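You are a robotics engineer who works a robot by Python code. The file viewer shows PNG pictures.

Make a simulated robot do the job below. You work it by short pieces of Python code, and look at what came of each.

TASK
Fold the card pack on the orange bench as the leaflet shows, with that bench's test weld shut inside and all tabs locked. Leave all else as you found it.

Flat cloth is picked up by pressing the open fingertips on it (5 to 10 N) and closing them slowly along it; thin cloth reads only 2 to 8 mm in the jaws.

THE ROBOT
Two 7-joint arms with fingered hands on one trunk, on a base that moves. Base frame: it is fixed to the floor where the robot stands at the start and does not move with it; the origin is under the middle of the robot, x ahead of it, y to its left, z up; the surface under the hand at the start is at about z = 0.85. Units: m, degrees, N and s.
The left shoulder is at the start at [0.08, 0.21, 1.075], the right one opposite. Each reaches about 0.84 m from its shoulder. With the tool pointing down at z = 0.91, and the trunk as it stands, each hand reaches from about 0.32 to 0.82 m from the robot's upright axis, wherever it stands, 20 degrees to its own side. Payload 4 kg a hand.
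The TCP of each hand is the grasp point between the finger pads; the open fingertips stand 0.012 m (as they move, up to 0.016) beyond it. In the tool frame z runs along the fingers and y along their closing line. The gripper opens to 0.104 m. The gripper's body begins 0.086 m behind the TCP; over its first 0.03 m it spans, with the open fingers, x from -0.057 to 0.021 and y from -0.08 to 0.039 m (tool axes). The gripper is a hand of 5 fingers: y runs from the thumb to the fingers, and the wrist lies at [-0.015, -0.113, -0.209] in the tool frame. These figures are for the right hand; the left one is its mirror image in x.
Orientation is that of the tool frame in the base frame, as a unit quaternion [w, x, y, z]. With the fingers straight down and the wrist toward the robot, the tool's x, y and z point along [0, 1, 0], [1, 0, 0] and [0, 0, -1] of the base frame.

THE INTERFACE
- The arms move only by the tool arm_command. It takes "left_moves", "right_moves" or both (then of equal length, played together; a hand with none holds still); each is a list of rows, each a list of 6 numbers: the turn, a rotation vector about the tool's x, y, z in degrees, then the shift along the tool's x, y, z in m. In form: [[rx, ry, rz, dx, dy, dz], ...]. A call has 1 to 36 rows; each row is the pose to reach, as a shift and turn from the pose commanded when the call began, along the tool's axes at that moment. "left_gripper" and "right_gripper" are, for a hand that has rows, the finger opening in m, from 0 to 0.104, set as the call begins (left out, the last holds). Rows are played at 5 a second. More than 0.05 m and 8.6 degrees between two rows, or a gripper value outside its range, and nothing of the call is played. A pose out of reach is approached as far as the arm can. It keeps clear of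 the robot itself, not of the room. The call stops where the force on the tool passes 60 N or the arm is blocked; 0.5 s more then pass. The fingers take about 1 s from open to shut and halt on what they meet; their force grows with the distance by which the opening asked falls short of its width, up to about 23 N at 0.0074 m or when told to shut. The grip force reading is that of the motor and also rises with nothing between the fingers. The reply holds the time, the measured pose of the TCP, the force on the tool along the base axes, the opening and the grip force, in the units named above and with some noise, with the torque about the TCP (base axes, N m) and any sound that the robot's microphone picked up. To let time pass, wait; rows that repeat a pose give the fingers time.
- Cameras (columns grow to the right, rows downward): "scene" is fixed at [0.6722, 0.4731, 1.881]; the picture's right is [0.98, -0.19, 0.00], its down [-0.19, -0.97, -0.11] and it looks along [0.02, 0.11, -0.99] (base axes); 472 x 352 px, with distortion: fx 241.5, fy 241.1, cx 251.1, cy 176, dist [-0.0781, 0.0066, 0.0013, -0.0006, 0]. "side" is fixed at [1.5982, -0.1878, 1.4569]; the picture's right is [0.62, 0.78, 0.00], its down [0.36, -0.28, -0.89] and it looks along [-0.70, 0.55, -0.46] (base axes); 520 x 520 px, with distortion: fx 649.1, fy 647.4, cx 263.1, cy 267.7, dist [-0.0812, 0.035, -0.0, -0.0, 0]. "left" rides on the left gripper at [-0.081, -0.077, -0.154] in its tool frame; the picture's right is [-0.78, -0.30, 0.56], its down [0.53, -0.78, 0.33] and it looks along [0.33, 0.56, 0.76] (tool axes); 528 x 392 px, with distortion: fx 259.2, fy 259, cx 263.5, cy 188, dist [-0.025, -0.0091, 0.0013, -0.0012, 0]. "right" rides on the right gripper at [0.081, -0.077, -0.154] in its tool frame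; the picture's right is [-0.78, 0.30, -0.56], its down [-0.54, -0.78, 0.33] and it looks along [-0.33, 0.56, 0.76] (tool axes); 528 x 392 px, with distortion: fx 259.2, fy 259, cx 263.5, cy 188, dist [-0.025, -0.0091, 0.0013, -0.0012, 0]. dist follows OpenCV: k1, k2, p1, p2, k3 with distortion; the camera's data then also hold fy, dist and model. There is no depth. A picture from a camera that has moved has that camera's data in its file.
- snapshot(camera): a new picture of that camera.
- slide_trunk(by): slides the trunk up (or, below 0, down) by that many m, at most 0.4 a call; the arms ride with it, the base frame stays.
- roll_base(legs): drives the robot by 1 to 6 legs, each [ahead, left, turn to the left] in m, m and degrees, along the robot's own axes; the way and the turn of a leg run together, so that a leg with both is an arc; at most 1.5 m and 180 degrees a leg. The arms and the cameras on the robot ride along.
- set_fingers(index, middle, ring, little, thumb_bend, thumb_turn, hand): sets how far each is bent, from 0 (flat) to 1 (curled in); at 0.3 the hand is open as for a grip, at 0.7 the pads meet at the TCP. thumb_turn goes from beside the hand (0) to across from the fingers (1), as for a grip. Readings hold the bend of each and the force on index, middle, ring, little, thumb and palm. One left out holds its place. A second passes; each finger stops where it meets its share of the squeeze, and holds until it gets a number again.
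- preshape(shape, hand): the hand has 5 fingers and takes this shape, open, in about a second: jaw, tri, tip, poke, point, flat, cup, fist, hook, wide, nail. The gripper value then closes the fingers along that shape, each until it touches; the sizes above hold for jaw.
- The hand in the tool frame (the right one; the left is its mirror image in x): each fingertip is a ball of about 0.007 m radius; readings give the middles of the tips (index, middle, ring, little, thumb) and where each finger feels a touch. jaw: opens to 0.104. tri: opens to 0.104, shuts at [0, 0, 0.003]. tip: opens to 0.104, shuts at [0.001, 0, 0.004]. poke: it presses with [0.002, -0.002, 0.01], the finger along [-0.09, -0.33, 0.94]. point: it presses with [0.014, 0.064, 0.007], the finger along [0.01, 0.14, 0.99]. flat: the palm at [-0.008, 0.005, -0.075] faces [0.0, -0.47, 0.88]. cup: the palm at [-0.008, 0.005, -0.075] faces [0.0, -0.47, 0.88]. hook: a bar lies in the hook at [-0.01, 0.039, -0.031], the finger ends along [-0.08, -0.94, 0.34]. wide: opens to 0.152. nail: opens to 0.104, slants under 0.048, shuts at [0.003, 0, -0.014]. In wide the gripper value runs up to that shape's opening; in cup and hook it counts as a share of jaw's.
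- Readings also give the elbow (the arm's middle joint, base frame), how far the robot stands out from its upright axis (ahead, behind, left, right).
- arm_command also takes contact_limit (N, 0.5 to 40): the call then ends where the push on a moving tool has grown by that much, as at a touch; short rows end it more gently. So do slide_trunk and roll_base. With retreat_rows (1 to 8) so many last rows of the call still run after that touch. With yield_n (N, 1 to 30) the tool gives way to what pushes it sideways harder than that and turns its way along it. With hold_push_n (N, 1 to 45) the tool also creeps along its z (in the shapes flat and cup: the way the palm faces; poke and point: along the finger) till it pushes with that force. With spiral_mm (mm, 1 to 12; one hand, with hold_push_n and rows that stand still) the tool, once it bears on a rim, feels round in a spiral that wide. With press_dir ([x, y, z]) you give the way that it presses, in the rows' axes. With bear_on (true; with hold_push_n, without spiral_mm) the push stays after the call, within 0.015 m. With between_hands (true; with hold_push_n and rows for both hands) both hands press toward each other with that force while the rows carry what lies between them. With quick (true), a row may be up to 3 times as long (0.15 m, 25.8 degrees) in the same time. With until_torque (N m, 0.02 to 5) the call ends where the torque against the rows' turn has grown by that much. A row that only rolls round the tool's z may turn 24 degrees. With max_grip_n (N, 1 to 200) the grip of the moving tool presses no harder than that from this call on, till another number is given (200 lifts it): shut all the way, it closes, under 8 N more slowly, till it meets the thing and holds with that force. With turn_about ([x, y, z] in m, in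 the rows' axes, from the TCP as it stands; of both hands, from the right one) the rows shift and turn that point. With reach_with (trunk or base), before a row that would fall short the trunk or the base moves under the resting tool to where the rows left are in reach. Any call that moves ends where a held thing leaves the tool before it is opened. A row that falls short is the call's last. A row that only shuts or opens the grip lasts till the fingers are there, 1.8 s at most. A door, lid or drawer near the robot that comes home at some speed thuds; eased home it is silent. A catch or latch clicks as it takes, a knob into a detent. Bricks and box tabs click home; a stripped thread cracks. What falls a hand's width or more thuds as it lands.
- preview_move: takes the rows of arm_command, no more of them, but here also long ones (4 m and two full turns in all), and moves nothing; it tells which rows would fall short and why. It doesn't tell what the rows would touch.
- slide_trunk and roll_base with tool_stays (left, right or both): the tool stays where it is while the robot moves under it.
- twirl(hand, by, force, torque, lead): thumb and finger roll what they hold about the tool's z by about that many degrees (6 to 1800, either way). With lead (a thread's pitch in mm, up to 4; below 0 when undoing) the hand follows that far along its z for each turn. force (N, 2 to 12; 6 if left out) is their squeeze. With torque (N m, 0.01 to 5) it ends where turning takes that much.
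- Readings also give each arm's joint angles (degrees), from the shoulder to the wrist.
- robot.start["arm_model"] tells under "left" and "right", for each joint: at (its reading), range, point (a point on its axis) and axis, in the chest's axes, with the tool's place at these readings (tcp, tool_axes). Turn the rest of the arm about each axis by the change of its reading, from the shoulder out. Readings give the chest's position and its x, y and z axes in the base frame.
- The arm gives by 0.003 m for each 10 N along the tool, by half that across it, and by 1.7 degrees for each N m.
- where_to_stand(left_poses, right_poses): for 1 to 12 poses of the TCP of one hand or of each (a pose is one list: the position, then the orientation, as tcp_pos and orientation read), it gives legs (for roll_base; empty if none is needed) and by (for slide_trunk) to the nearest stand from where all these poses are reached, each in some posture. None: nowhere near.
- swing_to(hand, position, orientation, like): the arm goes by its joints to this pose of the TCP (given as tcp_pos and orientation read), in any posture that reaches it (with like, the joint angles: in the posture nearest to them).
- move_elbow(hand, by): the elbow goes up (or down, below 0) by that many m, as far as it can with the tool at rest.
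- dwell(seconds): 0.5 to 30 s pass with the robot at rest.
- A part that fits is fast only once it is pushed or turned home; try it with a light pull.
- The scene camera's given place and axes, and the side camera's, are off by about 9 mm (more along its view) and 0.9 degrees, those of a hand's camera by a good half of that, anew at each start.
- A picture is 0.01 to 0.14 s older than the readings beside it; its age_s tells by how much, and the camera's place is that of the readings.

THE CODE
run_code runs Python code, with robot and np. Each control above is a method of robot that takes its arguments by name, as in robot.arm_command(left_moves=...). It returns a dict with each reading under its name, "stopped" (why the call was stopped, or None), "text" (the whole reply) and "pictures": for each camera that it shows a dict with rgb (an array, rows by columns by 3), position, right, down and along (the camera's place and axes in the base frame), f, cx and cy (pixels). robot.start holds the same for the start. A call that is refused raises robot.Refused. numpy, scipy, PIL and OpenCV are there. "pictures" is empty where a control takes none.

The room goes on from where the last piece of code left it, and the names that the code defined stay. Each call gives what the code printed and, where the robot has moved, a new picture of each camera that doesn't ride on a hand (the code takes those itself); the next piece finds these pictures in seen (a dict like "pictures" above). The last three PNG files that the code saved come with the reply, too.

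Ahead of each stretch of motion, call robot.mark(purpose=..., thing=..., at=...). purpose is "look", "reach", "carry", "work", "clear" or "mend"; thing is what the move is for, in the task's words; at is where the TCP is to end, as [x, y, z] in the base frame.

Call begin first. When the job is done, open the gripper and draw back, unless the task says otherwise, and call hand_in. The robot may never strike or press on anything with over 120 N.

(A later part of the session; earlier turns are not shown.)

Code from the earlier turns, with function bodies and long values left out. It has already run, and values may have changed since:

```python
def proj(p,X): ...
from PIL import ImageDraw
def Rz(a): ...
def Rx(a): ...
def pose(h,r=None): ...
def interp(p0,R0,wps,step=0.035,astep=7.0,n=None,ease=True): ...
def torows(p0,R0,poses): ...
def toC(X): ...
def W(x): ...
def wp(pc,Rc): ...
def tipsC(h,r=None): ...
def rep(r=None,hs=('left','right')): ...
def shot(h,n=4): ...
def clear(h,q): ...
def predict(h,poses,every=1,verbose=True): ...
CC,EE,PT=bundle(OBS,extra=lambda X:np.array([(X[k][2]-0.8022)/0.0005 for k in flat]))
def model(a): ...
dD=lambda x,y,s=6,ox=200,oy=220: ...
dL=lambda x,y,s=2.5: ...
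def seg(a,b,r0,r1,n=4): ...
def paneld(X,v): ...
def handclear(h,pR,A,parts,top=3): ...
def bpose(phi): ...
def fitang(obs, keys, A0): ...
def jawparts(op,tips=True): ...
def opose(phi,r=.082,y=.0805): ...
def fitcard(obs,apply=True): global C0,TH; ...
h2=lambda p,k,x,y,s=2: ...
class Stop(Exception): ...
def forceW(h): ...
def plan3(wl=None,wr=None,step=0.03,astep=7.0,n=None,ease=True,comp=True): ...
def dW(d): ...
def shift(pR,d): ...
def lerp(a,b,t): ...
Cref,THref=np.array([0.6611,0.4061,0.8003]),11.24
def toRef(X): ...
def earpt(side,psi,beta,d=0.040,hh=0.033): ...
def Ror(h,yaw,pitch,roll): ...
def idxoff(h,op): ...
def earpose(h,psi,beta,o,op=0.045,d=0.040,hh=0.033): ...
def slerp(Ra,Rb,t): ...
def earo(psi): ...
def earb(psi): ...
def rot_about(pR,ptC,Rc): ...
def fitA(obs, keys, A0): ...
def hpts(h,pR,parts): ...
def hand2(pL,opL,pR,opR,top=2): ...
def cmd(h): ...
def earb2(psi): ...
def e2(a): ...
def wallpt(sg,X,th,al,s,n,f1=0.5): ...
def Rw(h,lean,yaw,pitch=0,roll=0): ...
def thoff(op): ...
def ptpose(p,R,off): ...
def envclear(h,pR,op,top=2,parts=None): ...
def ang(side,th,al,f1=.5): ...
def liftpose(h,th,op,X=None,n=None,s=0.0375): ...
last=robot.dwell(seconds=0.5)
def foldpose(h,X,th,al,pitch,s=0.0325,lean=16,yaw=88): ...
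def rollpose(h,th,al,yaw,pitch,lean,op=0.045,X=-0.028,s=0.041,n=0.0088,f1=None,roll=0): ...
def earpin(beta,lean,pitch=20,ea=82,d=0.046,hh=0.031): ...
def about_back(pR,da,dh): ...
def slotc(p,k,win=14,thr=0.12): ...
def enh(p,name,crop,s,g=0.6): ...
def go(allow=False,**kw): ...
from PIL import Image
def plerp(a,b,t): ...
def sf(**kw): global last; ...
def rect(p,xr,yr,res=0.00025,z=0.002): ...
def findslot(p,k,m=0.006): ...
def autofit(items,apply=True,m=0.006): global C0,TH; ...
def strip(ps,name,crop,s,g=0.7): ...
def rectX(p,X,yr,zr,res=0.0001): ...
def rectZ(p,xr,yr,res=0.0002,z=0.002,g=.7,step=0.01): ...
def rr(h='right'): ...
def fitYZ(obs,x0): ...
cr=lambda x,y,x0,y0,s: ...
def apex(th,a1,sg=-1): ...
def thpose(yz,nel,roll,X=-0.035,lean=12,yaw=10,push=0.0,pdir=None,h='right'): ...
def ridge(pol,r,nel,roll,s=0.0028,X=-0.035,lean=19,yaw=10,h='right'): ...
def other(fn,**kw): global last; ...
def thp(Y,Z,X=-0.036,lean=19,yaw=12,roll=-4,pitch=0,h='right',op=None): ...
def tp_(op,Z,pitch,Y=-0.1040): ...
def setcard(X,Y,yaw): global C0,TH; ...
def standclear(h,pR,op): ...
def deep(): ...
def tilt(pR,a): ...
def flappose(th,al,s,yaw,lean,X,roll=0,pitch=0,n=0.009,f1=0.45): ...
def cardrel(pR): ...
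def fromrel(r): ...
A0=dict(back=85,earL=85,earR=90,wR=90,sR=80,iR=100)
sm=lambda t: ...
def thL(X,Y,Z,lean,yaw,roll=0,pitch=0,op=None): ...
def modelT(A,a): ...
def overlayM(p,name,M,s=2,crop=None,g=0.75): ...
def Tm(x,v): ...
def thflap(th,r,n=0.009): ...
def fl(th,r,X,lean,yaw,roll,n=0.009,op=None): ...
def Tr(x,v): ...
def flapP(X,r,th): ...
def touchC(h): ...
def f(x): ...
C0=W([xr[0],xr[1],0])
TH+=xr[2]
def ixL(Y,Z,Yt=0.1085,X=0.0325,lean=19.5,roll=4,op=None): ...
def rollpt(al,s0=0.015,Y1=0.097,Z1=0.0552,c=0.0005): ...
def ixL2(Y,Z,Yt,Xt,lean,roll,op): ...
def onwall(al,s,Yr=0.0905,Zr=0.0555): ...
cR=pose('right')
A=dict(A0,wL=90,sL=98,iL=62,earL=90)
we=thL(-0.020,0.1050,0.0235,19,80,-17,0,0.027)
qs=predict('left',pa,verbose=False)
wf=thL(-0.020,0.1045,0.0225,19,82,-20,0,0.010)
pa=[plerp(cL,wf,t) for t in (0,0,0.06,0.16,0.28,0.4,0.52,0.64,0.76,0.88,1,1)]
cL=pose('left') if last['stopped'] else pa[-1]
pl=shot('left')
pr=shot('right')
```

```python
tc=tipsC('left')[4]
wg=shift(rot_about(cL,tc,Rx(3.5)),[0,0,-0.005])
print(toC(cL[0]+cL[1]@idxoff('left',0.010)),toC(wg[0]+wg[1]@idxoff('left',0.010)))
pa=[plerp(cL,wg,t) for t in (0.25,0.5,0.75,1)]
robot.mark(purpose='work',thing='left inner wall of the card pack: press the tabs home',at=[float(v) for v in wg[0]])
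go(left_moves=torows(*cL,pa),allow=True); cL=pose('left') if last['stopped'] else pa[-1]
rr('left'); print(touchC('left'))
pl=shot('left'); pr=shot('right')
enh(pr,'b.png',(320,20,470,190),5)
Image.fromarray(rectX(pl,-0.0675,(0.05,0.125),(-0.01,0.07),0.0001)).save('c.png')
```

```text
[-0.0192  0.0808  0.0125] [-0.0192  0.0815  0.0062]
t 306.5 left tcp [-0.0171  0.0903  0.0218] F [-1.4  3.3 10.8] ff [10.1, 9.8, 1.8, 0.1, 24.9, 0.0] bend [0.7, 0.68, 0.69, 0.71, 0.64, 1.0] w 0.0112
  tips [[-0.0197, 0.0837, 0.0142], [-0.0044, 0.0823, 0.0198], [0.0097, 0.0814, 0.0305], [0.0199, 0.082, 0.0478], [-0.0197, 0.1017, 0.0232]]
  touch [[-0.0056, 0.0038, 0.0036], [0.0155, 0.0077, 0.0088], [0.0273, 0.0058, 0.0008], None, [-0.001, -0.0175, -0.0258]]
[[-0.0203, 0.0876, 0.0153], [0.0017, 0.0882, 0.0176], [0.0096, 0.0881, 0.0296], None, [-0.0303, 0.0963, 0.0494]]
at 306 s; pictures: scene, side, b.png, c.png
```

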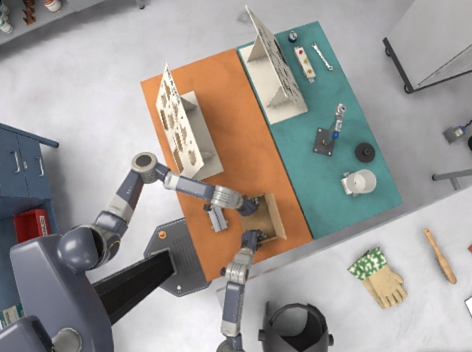

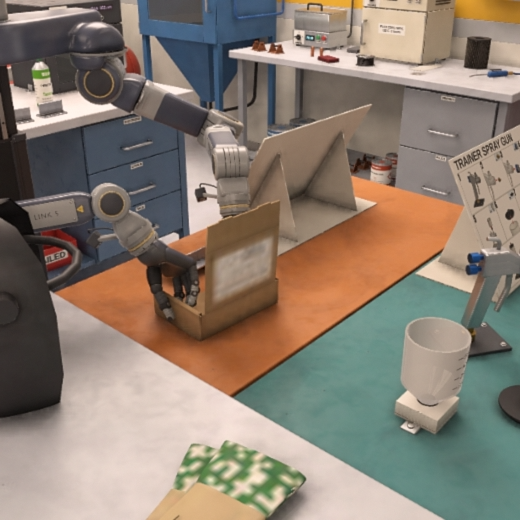

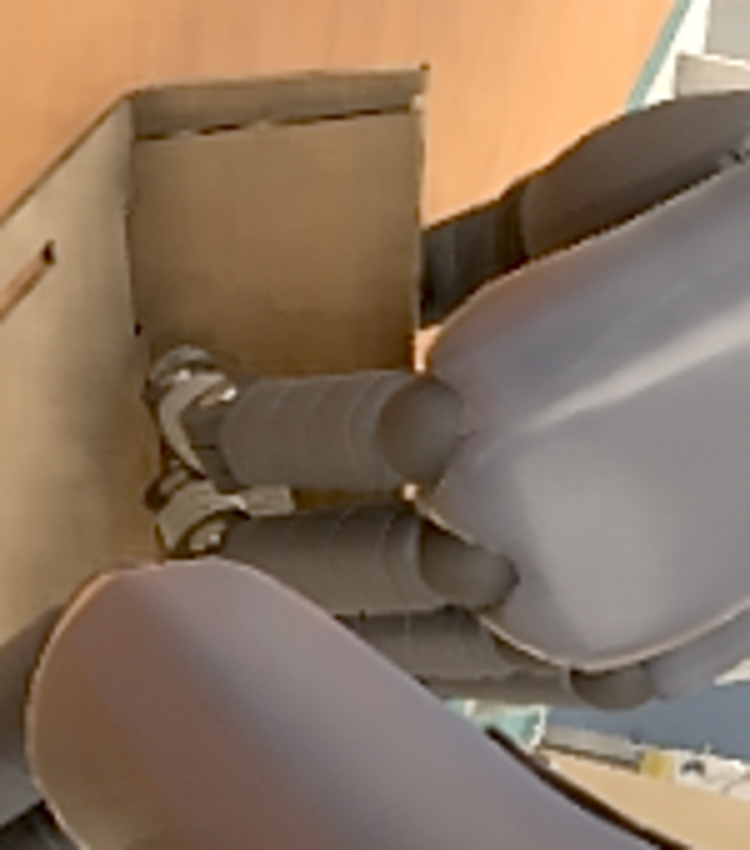

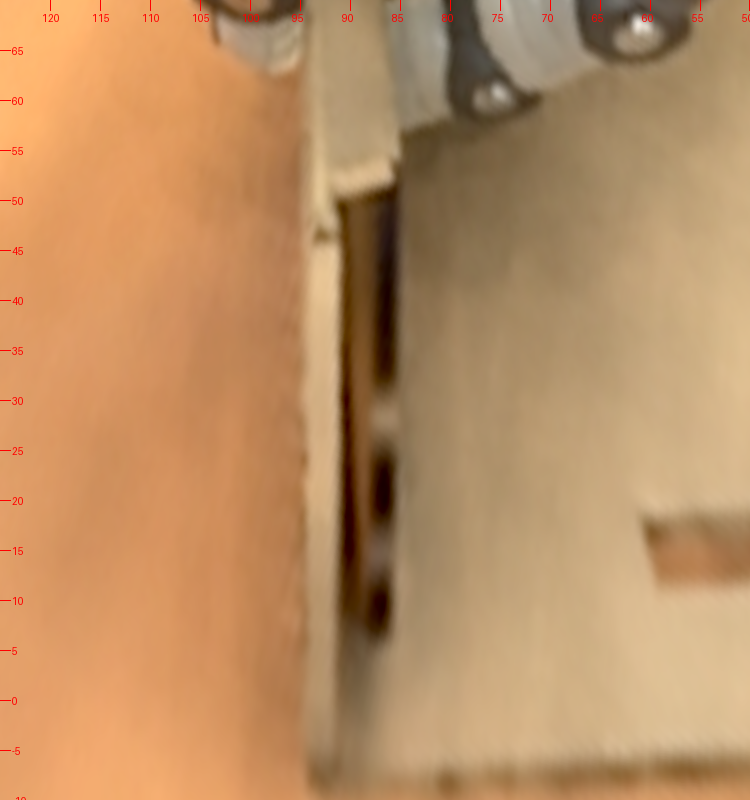

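```python
wh=shift(cL,[0,0.001,-0.006])
pa=[plerp(cL,wh,t) for t in (0.25,0.5,0.75,1)]
robot.mark(purpose='work',thing='left inner wall of the card pack: press the tabs home',at=[float(v) for v in wh[0]])
go(left_moves=torows(*cL,pa),allow=True); cL=pose('left') if last['stopped'] else pa[-1]
rr('left'); print(touchC('left'))
pl=shot('left'); pr=shot('right')
enh(pr,'b.png',(320,20,470,190),5)
Image.fromarray(rectX(pl,-0.0675,(0.05,0.125),(-0.01,0.07),0.0001)).save('c.png')
```

```text
t 307.7 left tcp [-0.0183  0.0919  0.0199] F [-3.8  2.1 20.6] ff [12.9, 7.1, 1.4, 0.2, 23.7, 0.0] bend [0.7, 0.68, 0.68, 0.71, 0.64, 1.0] w 0.0121
  tips [[-0.0206, 0.0849, 0.0138], [-0.0056, 0.0839, 0.018], [0.0082, 0.0841, 0.0271], [0.0184, 0.0845, 0.0443], [-0.0207, 0.1026, 0.0229]]
  touch [[-0.0051, 0.0041, 0.0034], [0.0138, 0.0078, 0.0087], [0.0266, 0.0063, 0.0014], None, [-0.0017, -0.0179, -0.0259]]
[[-0.0209, 0.0889, 0.0137], [-0.001, 0.0895, 0.0152], [0.008, 0.0895, 0.0269], None, [-0.0324, 0.0982, 0.0474]]
at 308 s; pictures: scene, side, b.png, c.png
```

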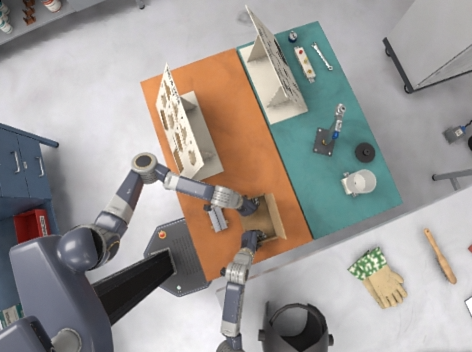

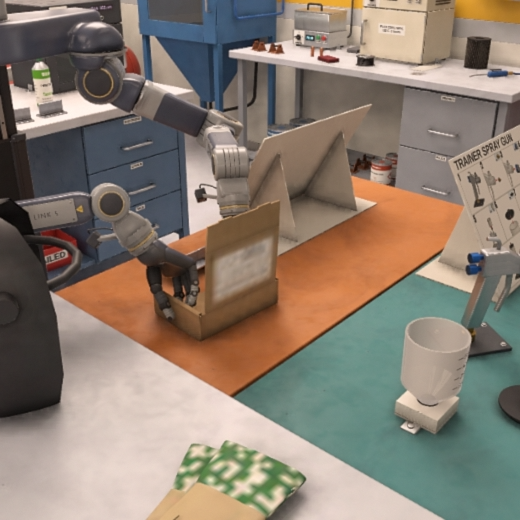

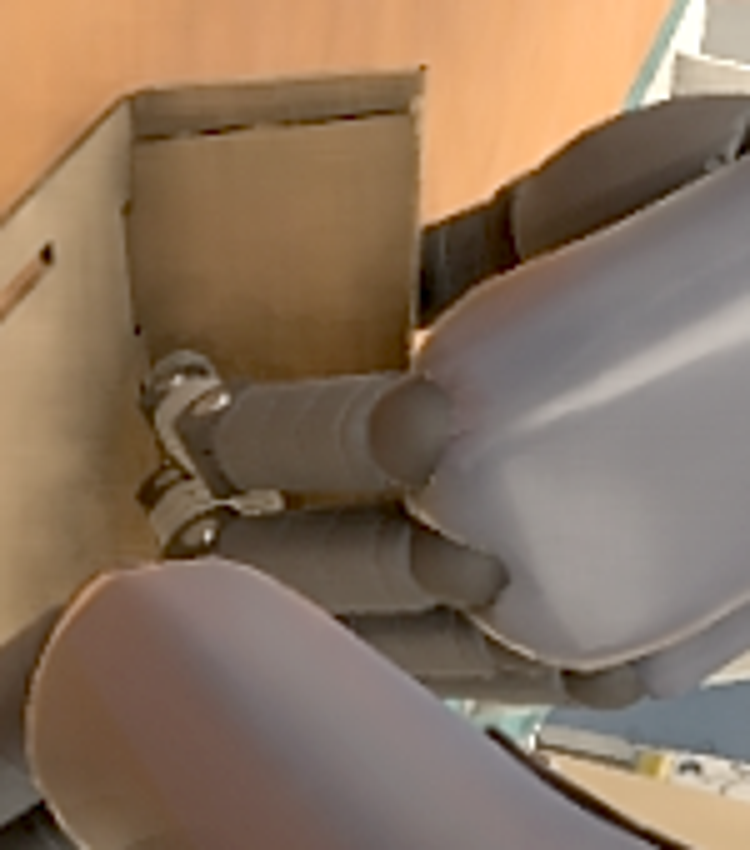

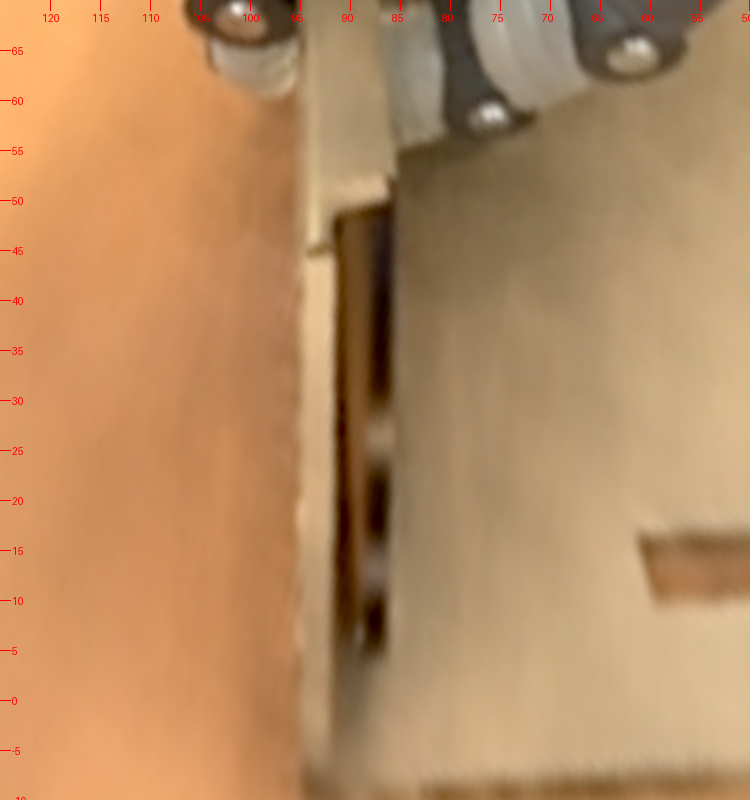

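```python
wh=shift(cL,[0,0,0.002])
pa=[plerp(cL,wh,t) for t in (0,0.3,0.6,1,1)]
robot.mark(purpose='work',thing='left inner wall of the card pack: press the tabs home',at=[float(v) for v in wh[0]])
go(left_moves=torows(*cL,pa),left_gripper=0.0,max_grip_n=8,allow=True); cL=pose('left') if last['stopped'] else pa[-1]
rr('left'); print(touchC('left'))
pl=shot('left'); pr=shot('right')
enh(pr,'b.png',(320,20,470,190),5)
Image.fromarray(rectX(pl,-0.0675,(0.05,0.125),(-0.01,0.07),0.0001)).save('c.png')
```

```text
>> ['heard: click, click']
t 309.0 left tcp [-0.0167  0.0904  0.019 ] F [-0.2 -1.4 11. ] ff [6.4, 3.8, 0.8, 0.0, 9.3, 0.1] bend [0.7, 0.67, 0.67, 0.7, 0.64, 1.0] w 0.0132
  tips [[-0.0193, 0.0832, 0.0115], [-0.0039, 0.0825, 0.0171], [0.0105, 0.0825, 0.0255], [0.0204, 0.0824, 0.0429], [-0.0181, 0.1034, 0.0221]]
  touch [[-0.006, 0.005, 0.0047], [0.0133, 0.0076, 0.0078], [0.028, 0.0067, 0.0021], None, [-0.0011, -0.0192, -0.0306]]
[[-0.0195, 0.087, 0.011], [-0.0002, 0.0879, 0.015], [0.0112, 0.0882, 0.0259], None, [-0.0322, 0.0961, 0.0512]]
at 309 s; pictures: scene, side, b.png, c.png
```

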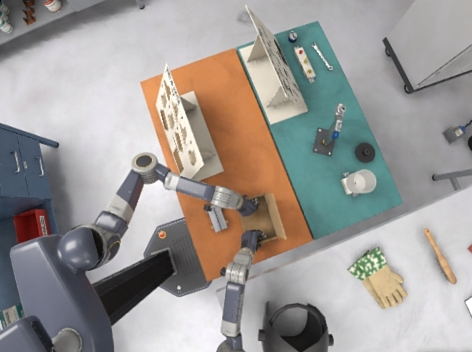

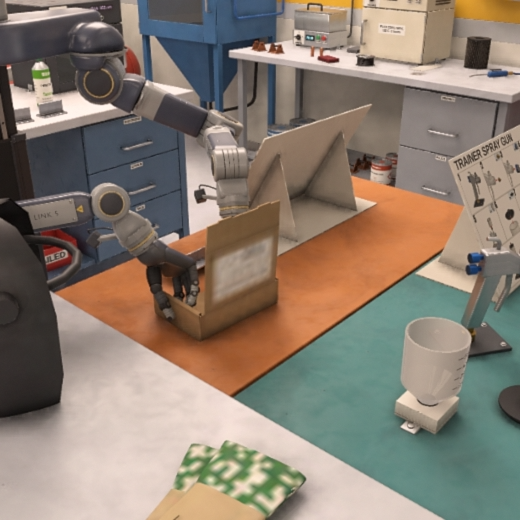

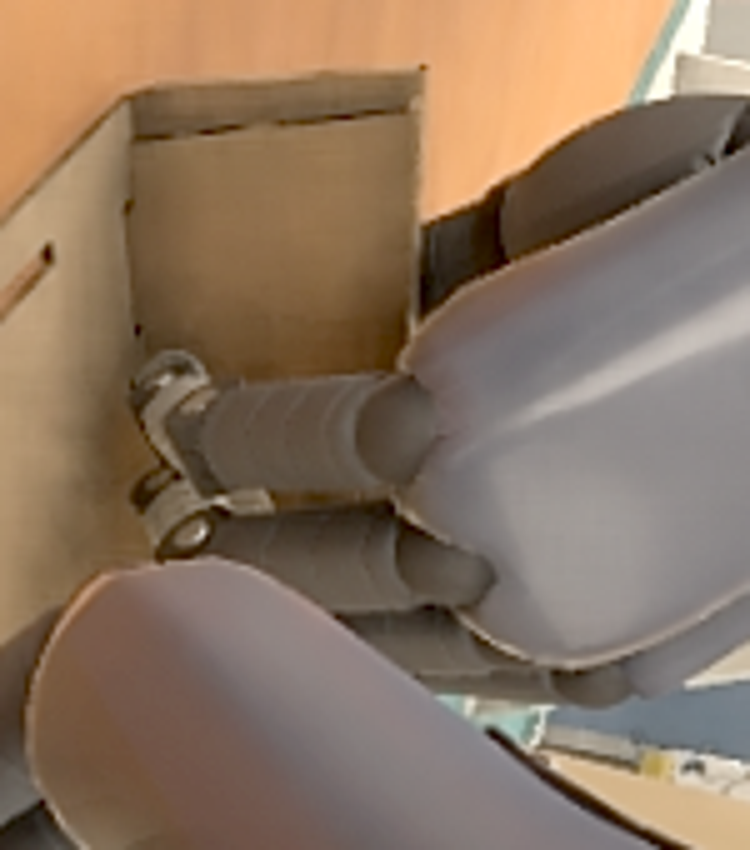

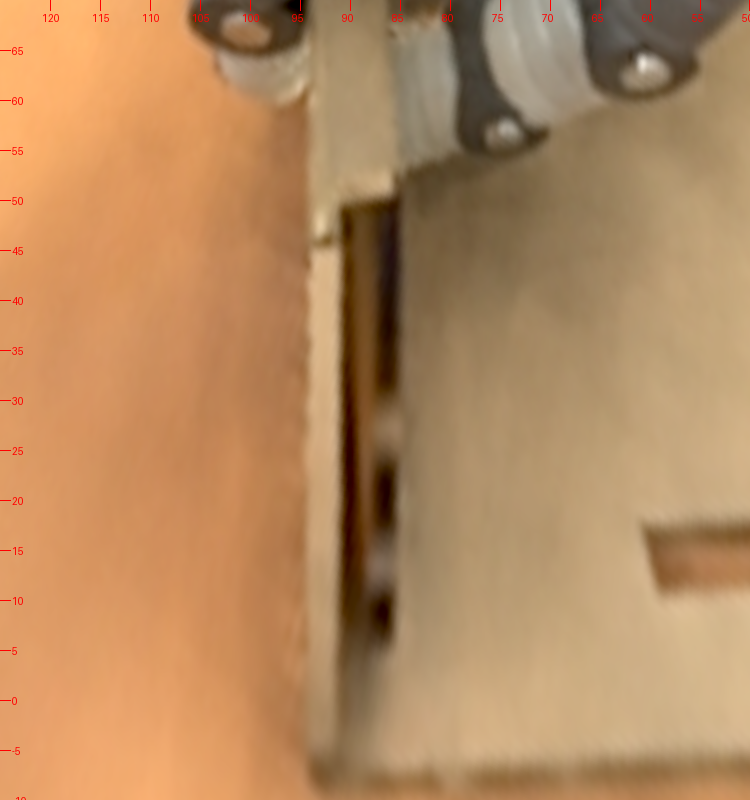

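```python
autofit([(pl,['FL','FR']),(pr,['FL','FR'])],True,0.007)
print(toRef(C0),TH-THref)
for k,v in PT.items(): print(k,toRef(v).round(4),toC(v).round(4))
def ptsimg(p,name,pts,s=2,crop=None,g=0.75):
    crop=crop or (0,0,p['rgb'].shape[1],p['rgb'].shape[0])
    a=p['rgb'][crop[1]:crop[3],crop[0]:crop[2]].astype(float); lo,hi=np.percentile(a,0.3),np.percentile(a,99.5)
    im=Image.fromarray((np.clip((a-lo)/(hi-lo),0,1)**g*255).astype(np.uint8));im=im.resize((int(im.width*s),int(im.height*s)),Image.BICUBIC);d=ImageDraw.Draw(im)
    for k,X in pts.items():
        if (np.array(X)-p['position'])@p['along']<0.02: continue
        u,v=(proj(p,np.array(X))[0]-crop[:2]+.5)*s
        d.ellipse([u-3,v-3,u+3,v+3],outline=(0,0,255)); d.text((u+5,v),k,fill=(0,0,255))
    im.save(name)
ps=shot('scene')
ptsimg(pl,'a.png',PT); ptsimg(pr,'b.png',PT); ptsimg(ps,'c.png',PT,6,(180,160,320,280))
```

```text
FL [-4.9 -4.4] score 0.29
FR [-2.4 -2.9] score 0.20
FL [-1.4 -2.1] score 0.21
FR [ 0.9 -2.9] score 0.22
moved [-0.002  -0.0016  1.5179] res mm [ 1.7  1.3  1.6 -0.2 -1.8 -1.  -1.6 -0.2]
C0 [0.6842 0.4206 0.8003] TH 6.19113486549578
[0.0255 0.0098 0.    ] -5.04886513450422
flapLf [0.1121 0.1989 0.0016] [0.0696 0.1961 0.0016]
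flapLn [-0.0086  0.2013  0.0019] [-0.0508  0.1878  0.0019]
jL [0.1689 0.0756 0.0018] [0.137  0.0783 0.0018]
jR [ 0.1635 -0.0996  0.0021] [ 0.1471 -0.0967  0.0021]
lidL [0.3395 0.0665 0.0019] [0.3077 0.0842 0.0019]
lidR [ 0.3341 -0.1008  0.0019] [ 0.3172 -0.0829  0.0019]
slotF1 [-0.0071  0.0385  0.002 ] [-0.0351  0.0258  0.002 ]
slotF2 [-0.0097 -0.0512  0.0021] [-0.0297 -0.0638  0.0021]
slotL1 [0.0131 0.085  0.0019] [-0.019   0.0738  0.0019]
slotL2 [0.0835 0.0827 0.0019] [0.0513 0.0778 0.0019]
slotR1 [ 0.0082 -0.0993  0.0017] [-0.0076 -0.1102  0.0017]
slotR2 [ 0.0781 -0.1009  0.0017] [ 0.0621 -0.1056  0.0017]
standbase [-0.0319  0.2616  0.0014] [-0.0794  0.2459  0.0014]
stepL [-0.0165  0.1447  0.0003] [-0.0538  0.1307  0.0003]
stepR [-0.0262 -0.159   0.0011] [-0.0367 -0.1726  0.0011]
webL [-0.1301  0.1405  0.0405] [-0.1665  0.1165  0.0405]
webR [-0.1325  0.0225  0.0404] [-0.1585 -0.0012  0.0404]
weld_far_L [-0.1031  0.1408  0.0157] [-0.1397  0.1192  0.0157]
weld_far_R [-0.1047  0.0213  0.0153] [-0.1307  0.0001  0.0153]
weld_near_L [-0.1582  0.1414  0.0156] [-0.1946  0.115   0.0156]
weld_near_R [-0.1595  0.0222  0.0151] [-0.1854 -0.0039  0.0151]
at 309 s; pictures: a.png, b.png, c.png
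```

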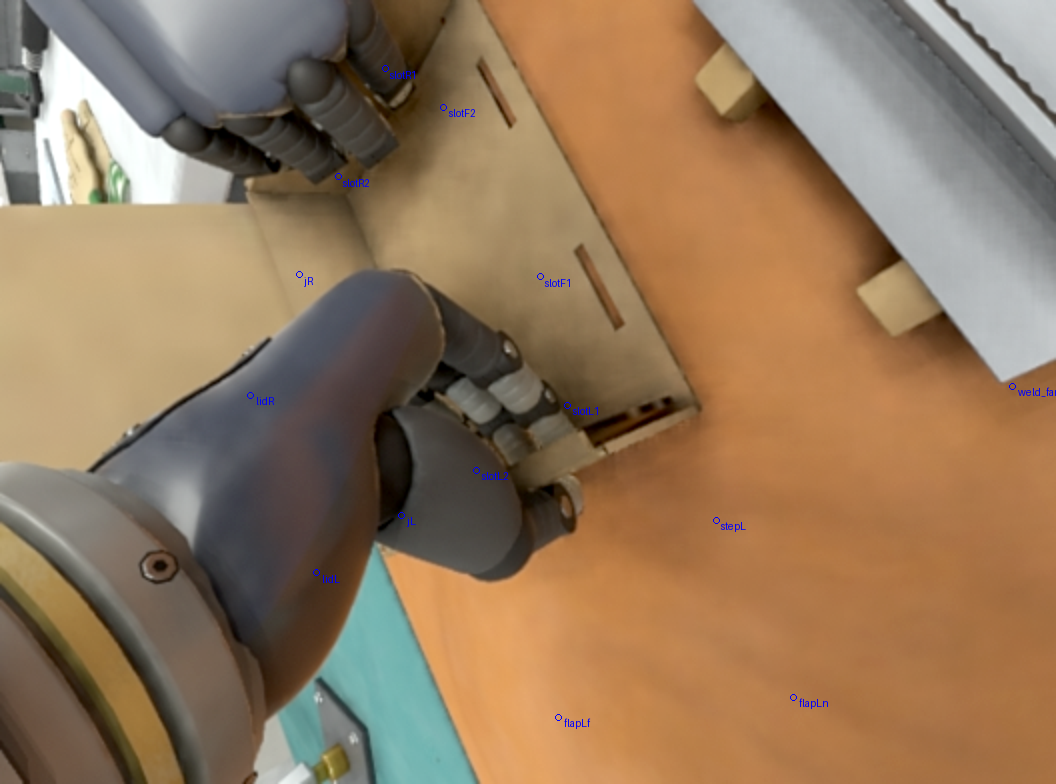

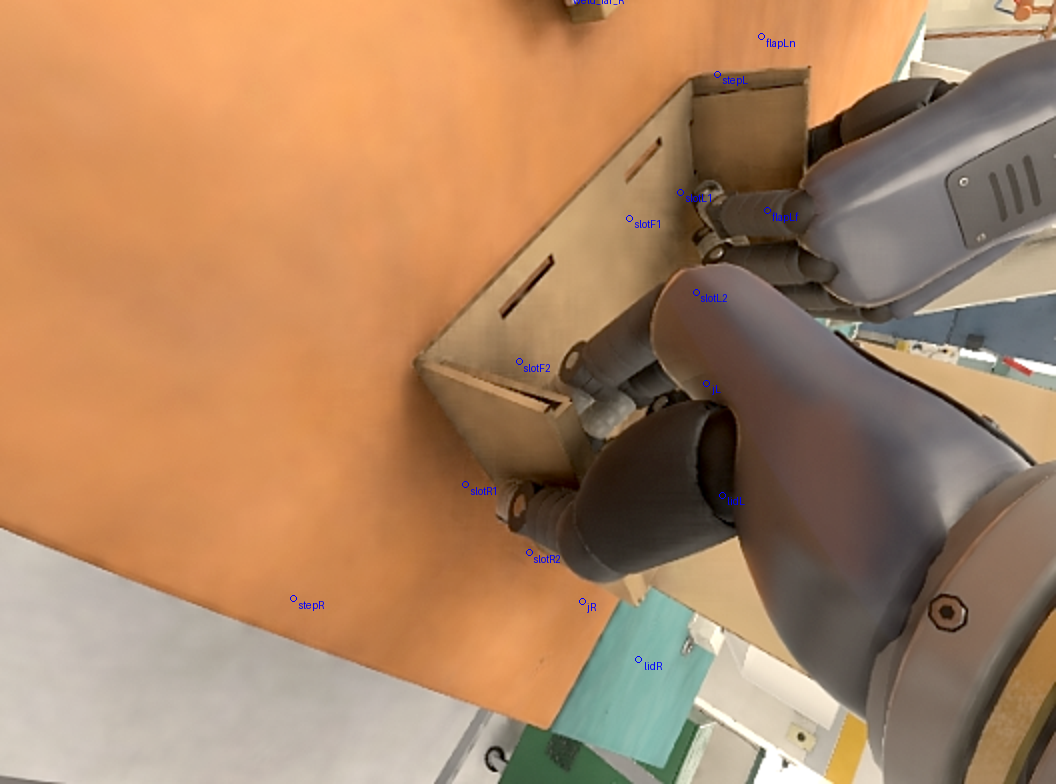

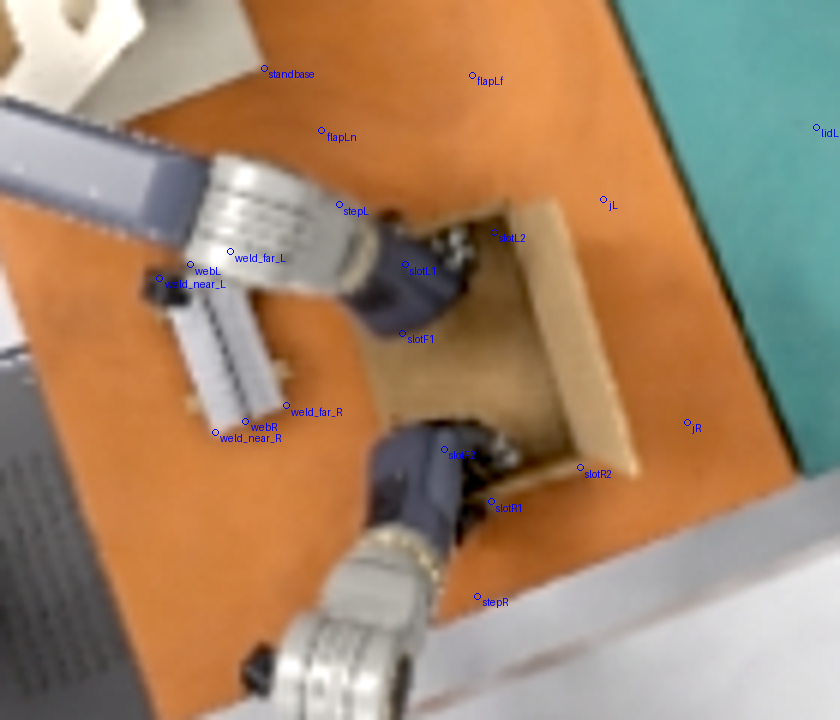

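```python
wl,wr=toC(PT['webL']),toC(PT['webR']); wcn=(wl+wr)/2; wyaw=np.degrees(np.arctan2(-(wl-wr)[0],(wl-wr)[1])); print(wcn,wyaw)
A1=dict(back=87,earL=90,earR=90,wR=90,sR=85,iR=95,wL=90,sL=83,iL=97)
def weldpose(dz,lean=6,c=None,yaw=None):
    c=wcn if c is None else c; yaw=wyaw if yaw is None else yaw
    R=Rz(yaw)@Rw('left',lean,0); return ptpose([c[0],c[1],0.0305+dz],R,np.array([0.004,0,0.0035]))
mL=pose('left'); mR=pose('right')
OPL=0.036
G1=weldpose(0.042)
u1=shift(mL,[-0.012,-0.001,0.022])
u2=plerp(mL,G1,0.3); u2=(W([-0.062,0.088,0.078]),u2[1])
u3=plerp(mL,G1,0.75); u3=(W([-0.135,0.066,0.088]),u3[1])
pL=interp(*mL,[u1,u2,u3,G1],n=16)
v1=shift(mR,[-0.008,0,0.024]); SB=wp([-0.05,-0.125,0.115],Rw('right',25,62,12))
v2=plerp(mR,SB,0.5); v2=(W([-0.032,-0.096,0.085]),v2[1])
pR=interp(*mR,[v1,v2,SB],n=10); pR=pR+[SB]*6
qs=predict('left',pL,verbose=False); qr=predict('right',pR,verbose=False)
for i in range(16):
    print(i,toC(pL[i][0]).round(3),qs[i].round(0),clear('left',qs[i])[0][0],handclear('left',pL[i],A1,jawparts(OPL),1),'|',handclear('right',pR[i],A1,jawparts(0.036),1),clear('right',qr[i])[0],hand2(pL[i],OPL,pR[i],0.036,1))
for lean in (0,6,12):
    print(lean,robot.preview_move(left_moves=torows(*cL,[G1,weldpose(0,lean),weldpose(0.03,lean,[-0.1,0.01,0],0),weldpose(-0.01,lean,[0.015,0,0],0)]))['text'][:200])
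print(robot.start['arm_model']['left'][5] if isinstance(robot.start['arm_model']['left'],list) else robot.start['arm_model']['left'].keys())
```

```text
[-0.1625  0.0577  0.0405] 3.8856784210376802
0 [-0.02   0.092  0.033] [ 50.  63. -85.  89.  62. -66. -54.] 0.039 [(0.009, 'th', 'wL')] | [(0.007, 'th', 'wR')] (np.float64(0.063), 'fore', 'helmet') [(0.039, 'mid_up', 'little_up')]
1 [-0.031  0.091  0.047] [ 52.  63. -84.  93.  61. -67. -48.] 0.048 [(0.009, 'th', 'wL')] | [(0.008, 'th', 'wR')] (np.float64(0.065), 'fore', 'helmet') [(0.043, 'mid_up', 'little_up')]
2 [-0.039  0.09   0.056] [ 54.  62. -84.  97.  59. -68. -41.] 0.056 [(0.008, 'th', 'sL')] | [(0.012, 'th', 'wR')] (np.float64(0.067), 'fore', 'helmet') [(0.049, 'idx_up', 'mid_up')]
3 [-0.048  0.089  0.064] [ 56.  60. -83. 100.  56. -69. -34.] 0.064 [(0.01, 'th', 'wL')] | [(0.014, 'idx_tip', 'iR')] (np.float64(0.069), 'fore', 'helmet') [(0.053, 'idx_up', 'idx_up')]
4 [-0.057  0.088  0.073] [ 57.  59. -82. 103.  53. -70. -27.] 0.073 [(0.014, 'mid_tip', 'iL')] | [(0.017, 'idx_tip', 'iR')] (np.float64(0.071), 'fore', 'helmet') [(0.056, 'idx_up', 'idx_up')]
5 [-0.067  0.086  0.079] [ 59.  57. -82. 107.  50. -72. -20.] 0.084 [(0.018, 'mid_tip', 'sL')] | [(0.02, 'idx_tip', 'iR')] (np.float64(0.075), 'fore', 'helmet') [(0.061, 'idx_up', 'idx_up')]
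6 [-0.078  0.083  0.08 ] [ 61.  55. -82. 110.  46. -73. -14.] 0.094 [(0.02, 'mid_tip', 'sL')] | [(0.025, 'idx_tip', 'sR')] (np.float64(0.078), 'fore', 'helmet') [(0.071, 'idx_up', 'idx_up')]
7 [-0.09   0.08   0.082] [ 63.  52. -83. 114.  42. -75.  -7.] 0.102 [(0.022, 'mid_tip', 'iL')] | [(0.033, 'idx_tip', 'sR')] (np.float64(0.081), 'fore', 'helmet') [(0.081, 'idx_up', 'idx_up')]
8 [-0.101  0.076  0.083] [ 65.  49. -83. 117.  38. -77.  -1.] 0.108 [(0.026, 'mid_tip', 'iL')] | [(0.041, 'idx_tip', 'sR')] (np.float64(0.081), 'elbow', 'white') [(0.093, 'idx_up', 'idx_up')]
9 [-0.113  0.073  0.085] [ 66.  46. -84. 121.  33. -79.   5.] 0.114 [(0.031, 'ring_tip', 'iL')] | [(0.046, 'idx_tip', 'sR')] (np.float64(0.079), 'elbow', 'white') [(0.095, 'cam', 'cam')]
10 [-0.124  0.069  0.087] [ 68.  42. -86. 124.  29. -81.  11.] 0.122 [(0.038, 'ring_tip', 'wL')] | [(0.046, 'idx_tip', 'sR')] (np.float64(0.079), 'elbow', 'white') [(0.087, 'cam', 'cam')]
11 [-0.135  0.066  0.088] [ 70.  39. -88. 127.  24. -83.  17.] 0.127 [(0.046, 'ring_tip', 'wL')] | [(0.046, 'idx_tip', 'sR')] (np.float64(0.079), 'elbow', 'white') [(0.08, 'cam', 'cam')]
12 [-0.143  0.062  0.084] [ 72.  35. -91. 128.  18. -85.  22.] 0.129 [(0.051, 'ring_tip', 'wL')] | [(0.046, 'idx_tip', 'sR')] (np.float64(0.079), 'elbow', 'white') [(0.073, 'cam', 'cam')]
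13 [-0.151  0.059  0.081] [ 75.  32. -95. 130.  13. -86.  27.] 0.13 [(0.057, 'ring_tip', 'wL')] | [(0.046, 'idx_tip', 'sR')] (np.float64(0.079), 'elbow', 'white') [(0.067, 'cam', 'cam')]
14 [-0.159  0.055  0.078] [  79.   29. -100.  131.    8.  -87.   32.] 0.131 [(0.065, 'ring_tip', 'wL')] | [(0.046, 'idx_tip', 'sR')] (np.float64(0.079), 'elbow', 'white') [(0.061, 'cam', 'cam')]
15 [-0.163  0.054  0.076] [  81.   28. -102.  132.    5.  -87.   35.] 0.132 [(0.068, 'ring_up', 'wL')] | [(0.046, 'idx_tip', 'sR')] (np.float64(0.079), 'elbow', 'white') [(0.059, 'cam', 'cam')]
0 every row is in reach
left fingertips at the last pose, as now bent (base frame): [[0.709, 0.413, 0.822], [0.709, 0.43, 0.822], [0.708, 0.446, 0.825], [0.703, 0.461, 0.837], [0.686, 0.418, 0.823]]
6 every row is in reach
left fingertips at the last pose, as now bent (base frame): [[0.709, 0.413, 0.823], [0.709, 0.43, 0.823], [0.708, 0.446, 0.826], [0.702, 0.461, 0.838], [0.686, 0.418, 0.822]]
12 every row is in reach
left fingertips at the last pose, as now bent (base frame): [[0.709, 0.413, 0.824], [0.709, 0.43, 0.824], [0.707, 0.446, 0.828], [0.7, 0.461, 0.839], [0.686, 0.418, 0.82]]
dict_keys(['at', 'range', 'point', 'axis', 'slides', 'tcp', 'tool_axes'])
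at 309 s; pictures: scene, side
```

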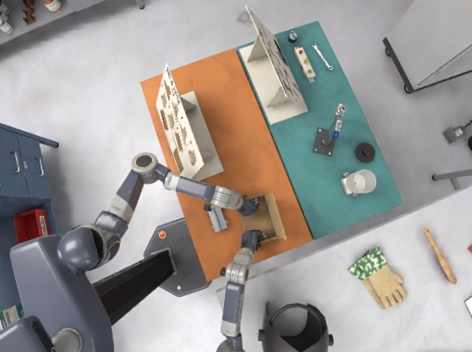

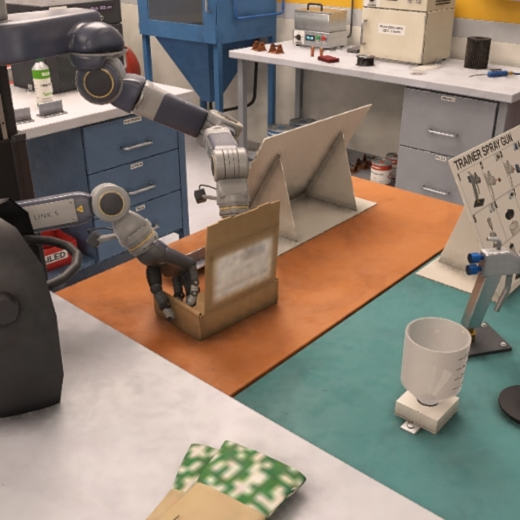

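```python
print(robot.start['arm_model']['left']['range'])
G1=weldpose(0.042,9)
u3=plerp(mL,G1,0.75); u3=(W([-0.135,0.066,0.088]),u3[1])
pL=[mL]+interp(*mL,[u1,u2,u3,G1],n=15)
SB=wp([-0.045,-0.145,0.12],Rw('right',25,64,10))
v2=plerp(mR,SB,0.45); v2=(W([-0.030,-0.097,0.085]),v2[1])
pR=[mR]+interp(*mR,[v1,v2,SB],n=11); pR=pR+[SB]*4
qr=predict('right',pR,verbose=False); print([clear('right',q)[0][0] for q in qr],[handclear('right',p,A1,jawparts(0.036),1)[0][0] for p in pR])
print([hand2(weldpose(0.025,9,[x,y,0],0),0.004,SB,0.036,1) for x,y in ((-0.13,0.02),(-0.09,0.0),(-0.04,0),(0.015,0))])
print(np.abs(np.diff(np.array([[0]*6]+torows(*cL,pL)),axis=0)).max(0))
robot.mark(purpose='reach',thing='test weld',at=[float(v) for v in G1[0]])
go(left_moves=torows(*cL,pL),right_moves=torows(*cR,pR),left_gripper=0.036,right_gripper=0.036,max_grip_n=23,allow=True)
cL=pL[-1]; cR=pR[-1]; print(last['stopped'])
rep()
pl=shot('left'); pr=shot('right')
WP={k:v for k,v in PT.items() if k.startswith('we')}
ptsimg(pl,'a.png',WP); overlayM(pr,'b.png',model(A1))
```

```text
[[-107.0, 107.0], [-66.0, 124.0], [-147.0, 147.0], [2.0, 147.0], [-164.0, 164.0], [-115.0, 115.0], [-172.0, 172.0]]
[np.float64(0.062), np.float64(0.063), np.float64(0.064), np.float64(0.065), np.float64(0.067), np.float64(0.069), np.float64(0.071), np.float64(0.072), np.float64(0.074), np.float64(0.076), np.float64(0.078), np.float64(0.079), np.float64(0.079), np.float64(0.079), np.float64(0.079), np.float64(0.079)] [-0.002, 0.007, 0.008, 0.012, 0.014, 0.015, 0.019, 0.023, 0.031, 0.04, 0.05, 0.056, 0.056, 0.056, 0.056, 0.056]
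[[(0.055, 'cam', 'cam')], [(0.032, 'cam', 'cam')], [(0.029, 'cam', 'palm')], [(-0.01, 'cam', 'palm')]]
[0.7439 2.198  6.4058 0.011  0.0063 0.0163]
None
t 312.6 stopped None
left tcpC [-0.1637  0.0525  0.0778] rot [ 0.5 -9.4  4.3] F [ 0.   0.2 -0.3] w 0.0357 ff [0.1, 0.0, 0.0, 0.1, 0.0, 0.0] bend [0.57, 0.56, 0.57, 0.56, 0.56, 1.0]
   tipsC [[-0.1376, 0.0489, 0.0778], [-0.1394, 0.0646, 0.0777], [-0.1413, 0.0808, 0.0816], [-0.1421, 0.0958, 0.094], [-0.1896, 0.0508, 0.0708]] elC [-0.5   0.22  0.1 ] q [86.7, 27.2, -110.9, 134.0, -0.9, -83.9, 37.0]
right tcpC [-0.0439 -0.146   0.1206] rot [-19.5 -13.4  61. ] F [-0.1 -0.1 -0.6] w 0.034 ff [0.0, 0.1, 0.0, 0.0, 0.0, 0.0] bend [0.56, 0.56, 0.57, 0.56, 0.57, 1.0]
   tipsC [[-0.0362, -0.1226, 0.1149], [-0.0213, -0.1292, 0.1217], [-0.0098, -0.1363, 0.1312], [-0.001, -0.1376, 0.1494], [-0.0554, -0.1694, 0.1165]] elC [-0.26 -0.47  0.18] q [30.8, 53.8, -70.9, 106.3, 37.0, -75.5, -6.8]
at 313 s; pictures: scene, side, a.png, b.png
```

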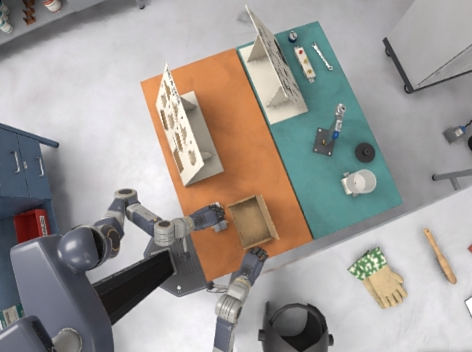

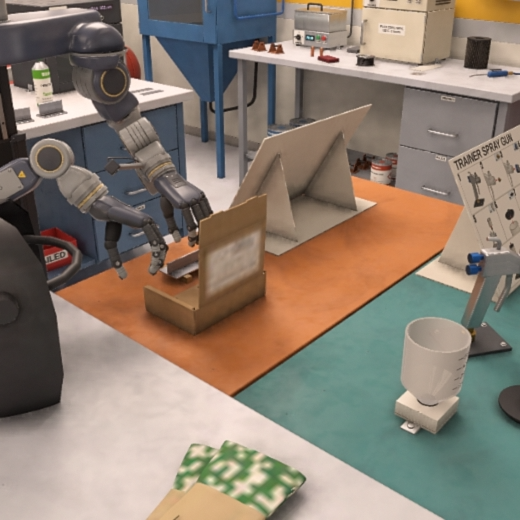

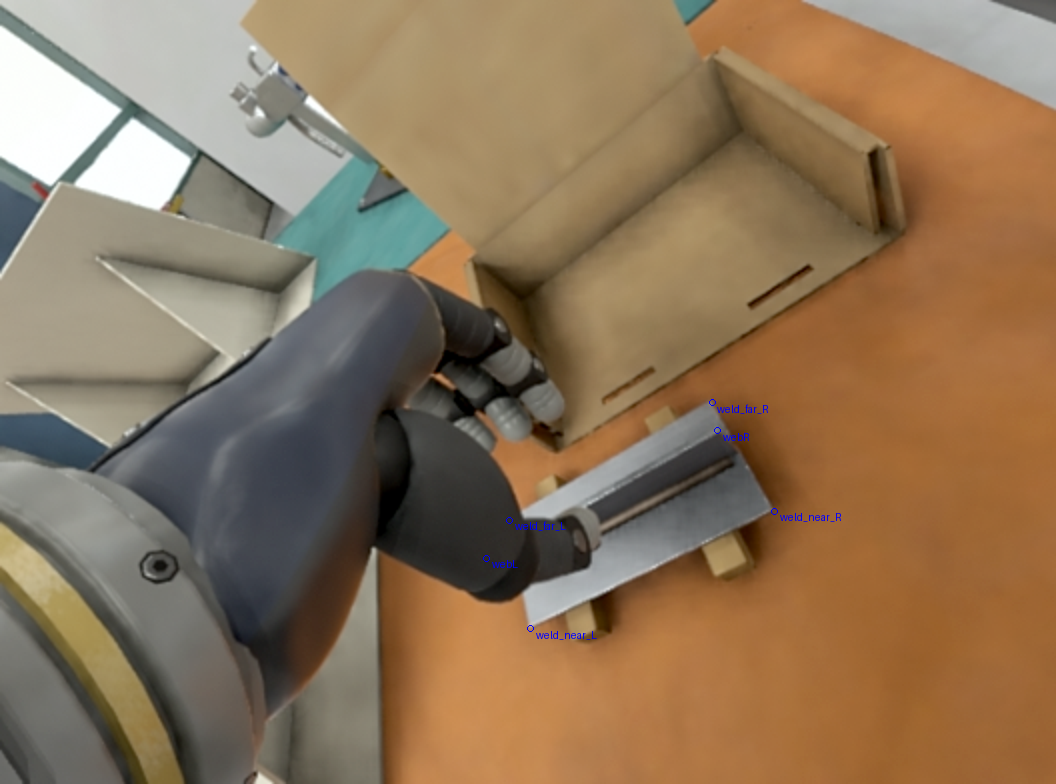

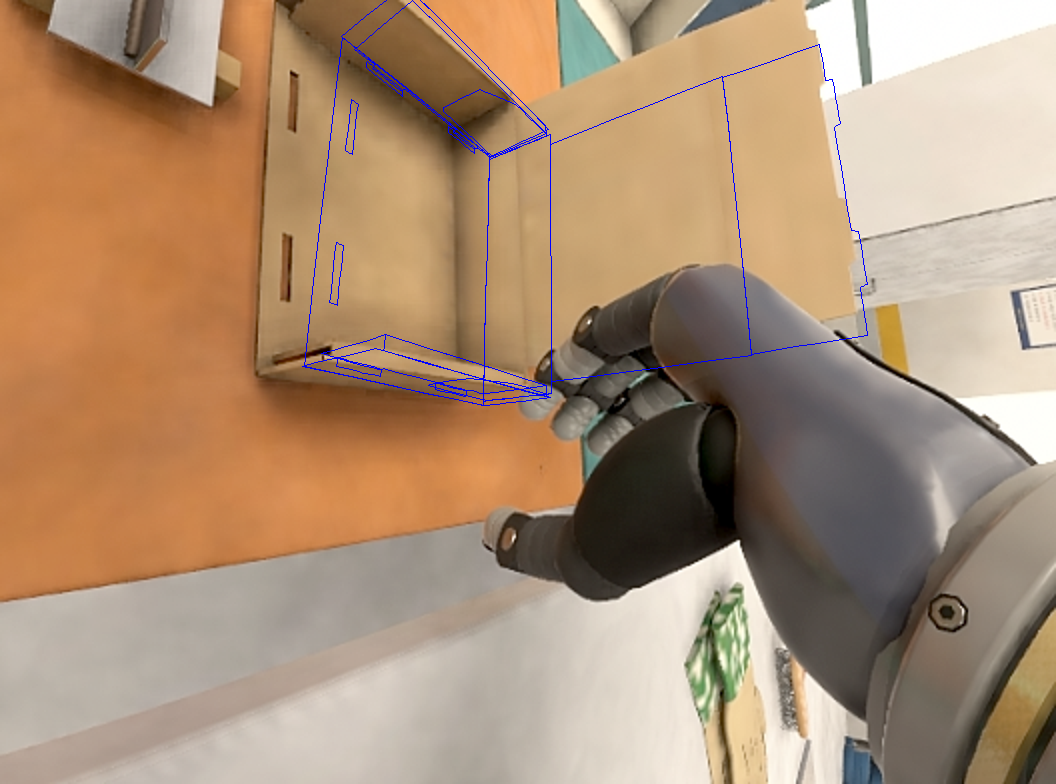

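```python
WC=W(wcn)
fitcard([h2(pl,'FL',628,386),h2(pl,'FR',781,287),h2(pr,'FL',294,101),h2(pr,'FR',286,268)])
autofit([(pl,['FL','FR']),(pr,['FL','FR'])],True,0.005)
print(toRef(C0),TH-THref)
overlayM(pl,'a.png',model(A1))
pl8=shot('left',8); pr8=shot('right',8)
Image.fromarray(np.hstack([rectX(pl8,-0.0645,(-0.115,-0.075),(-0.005,0.07),0.0001),rectX(pr8,-0.0645,(-0.115,-0.075),(-0.005,0.07),0.0001)])).save('c.png')
enh(pl8,'b.png',(340,10,470,140),7)
```

```text
card moved [-0.031  -0.0019  4.8046] res [ 0.5 -0.4  0.4 -0.3  0.  -0.3  0.3 -0.8]
C0 [0.6537 0.4154 0.8003] TH 10.995702898855015
FL [0.1 0.9] score 0.22
FR [0.4 0.9] score 0.22
FL [-0.6 -0.6] score 0.25
FR [-0.1 -0.6] score 0.23
moved [-0.0001  0.0004  0.2387] res mm [-0.4 -0.8 -0.3 -0.7  0.4  0.7  0.2  0.8]
C0 [0.6535 0.4157 0.8003] TH 11.234433932119734
[-0.0055  0.0109  0.    ] -0.005566067880266701
at 313 s; pictures: a.png, c.png, b.png
```

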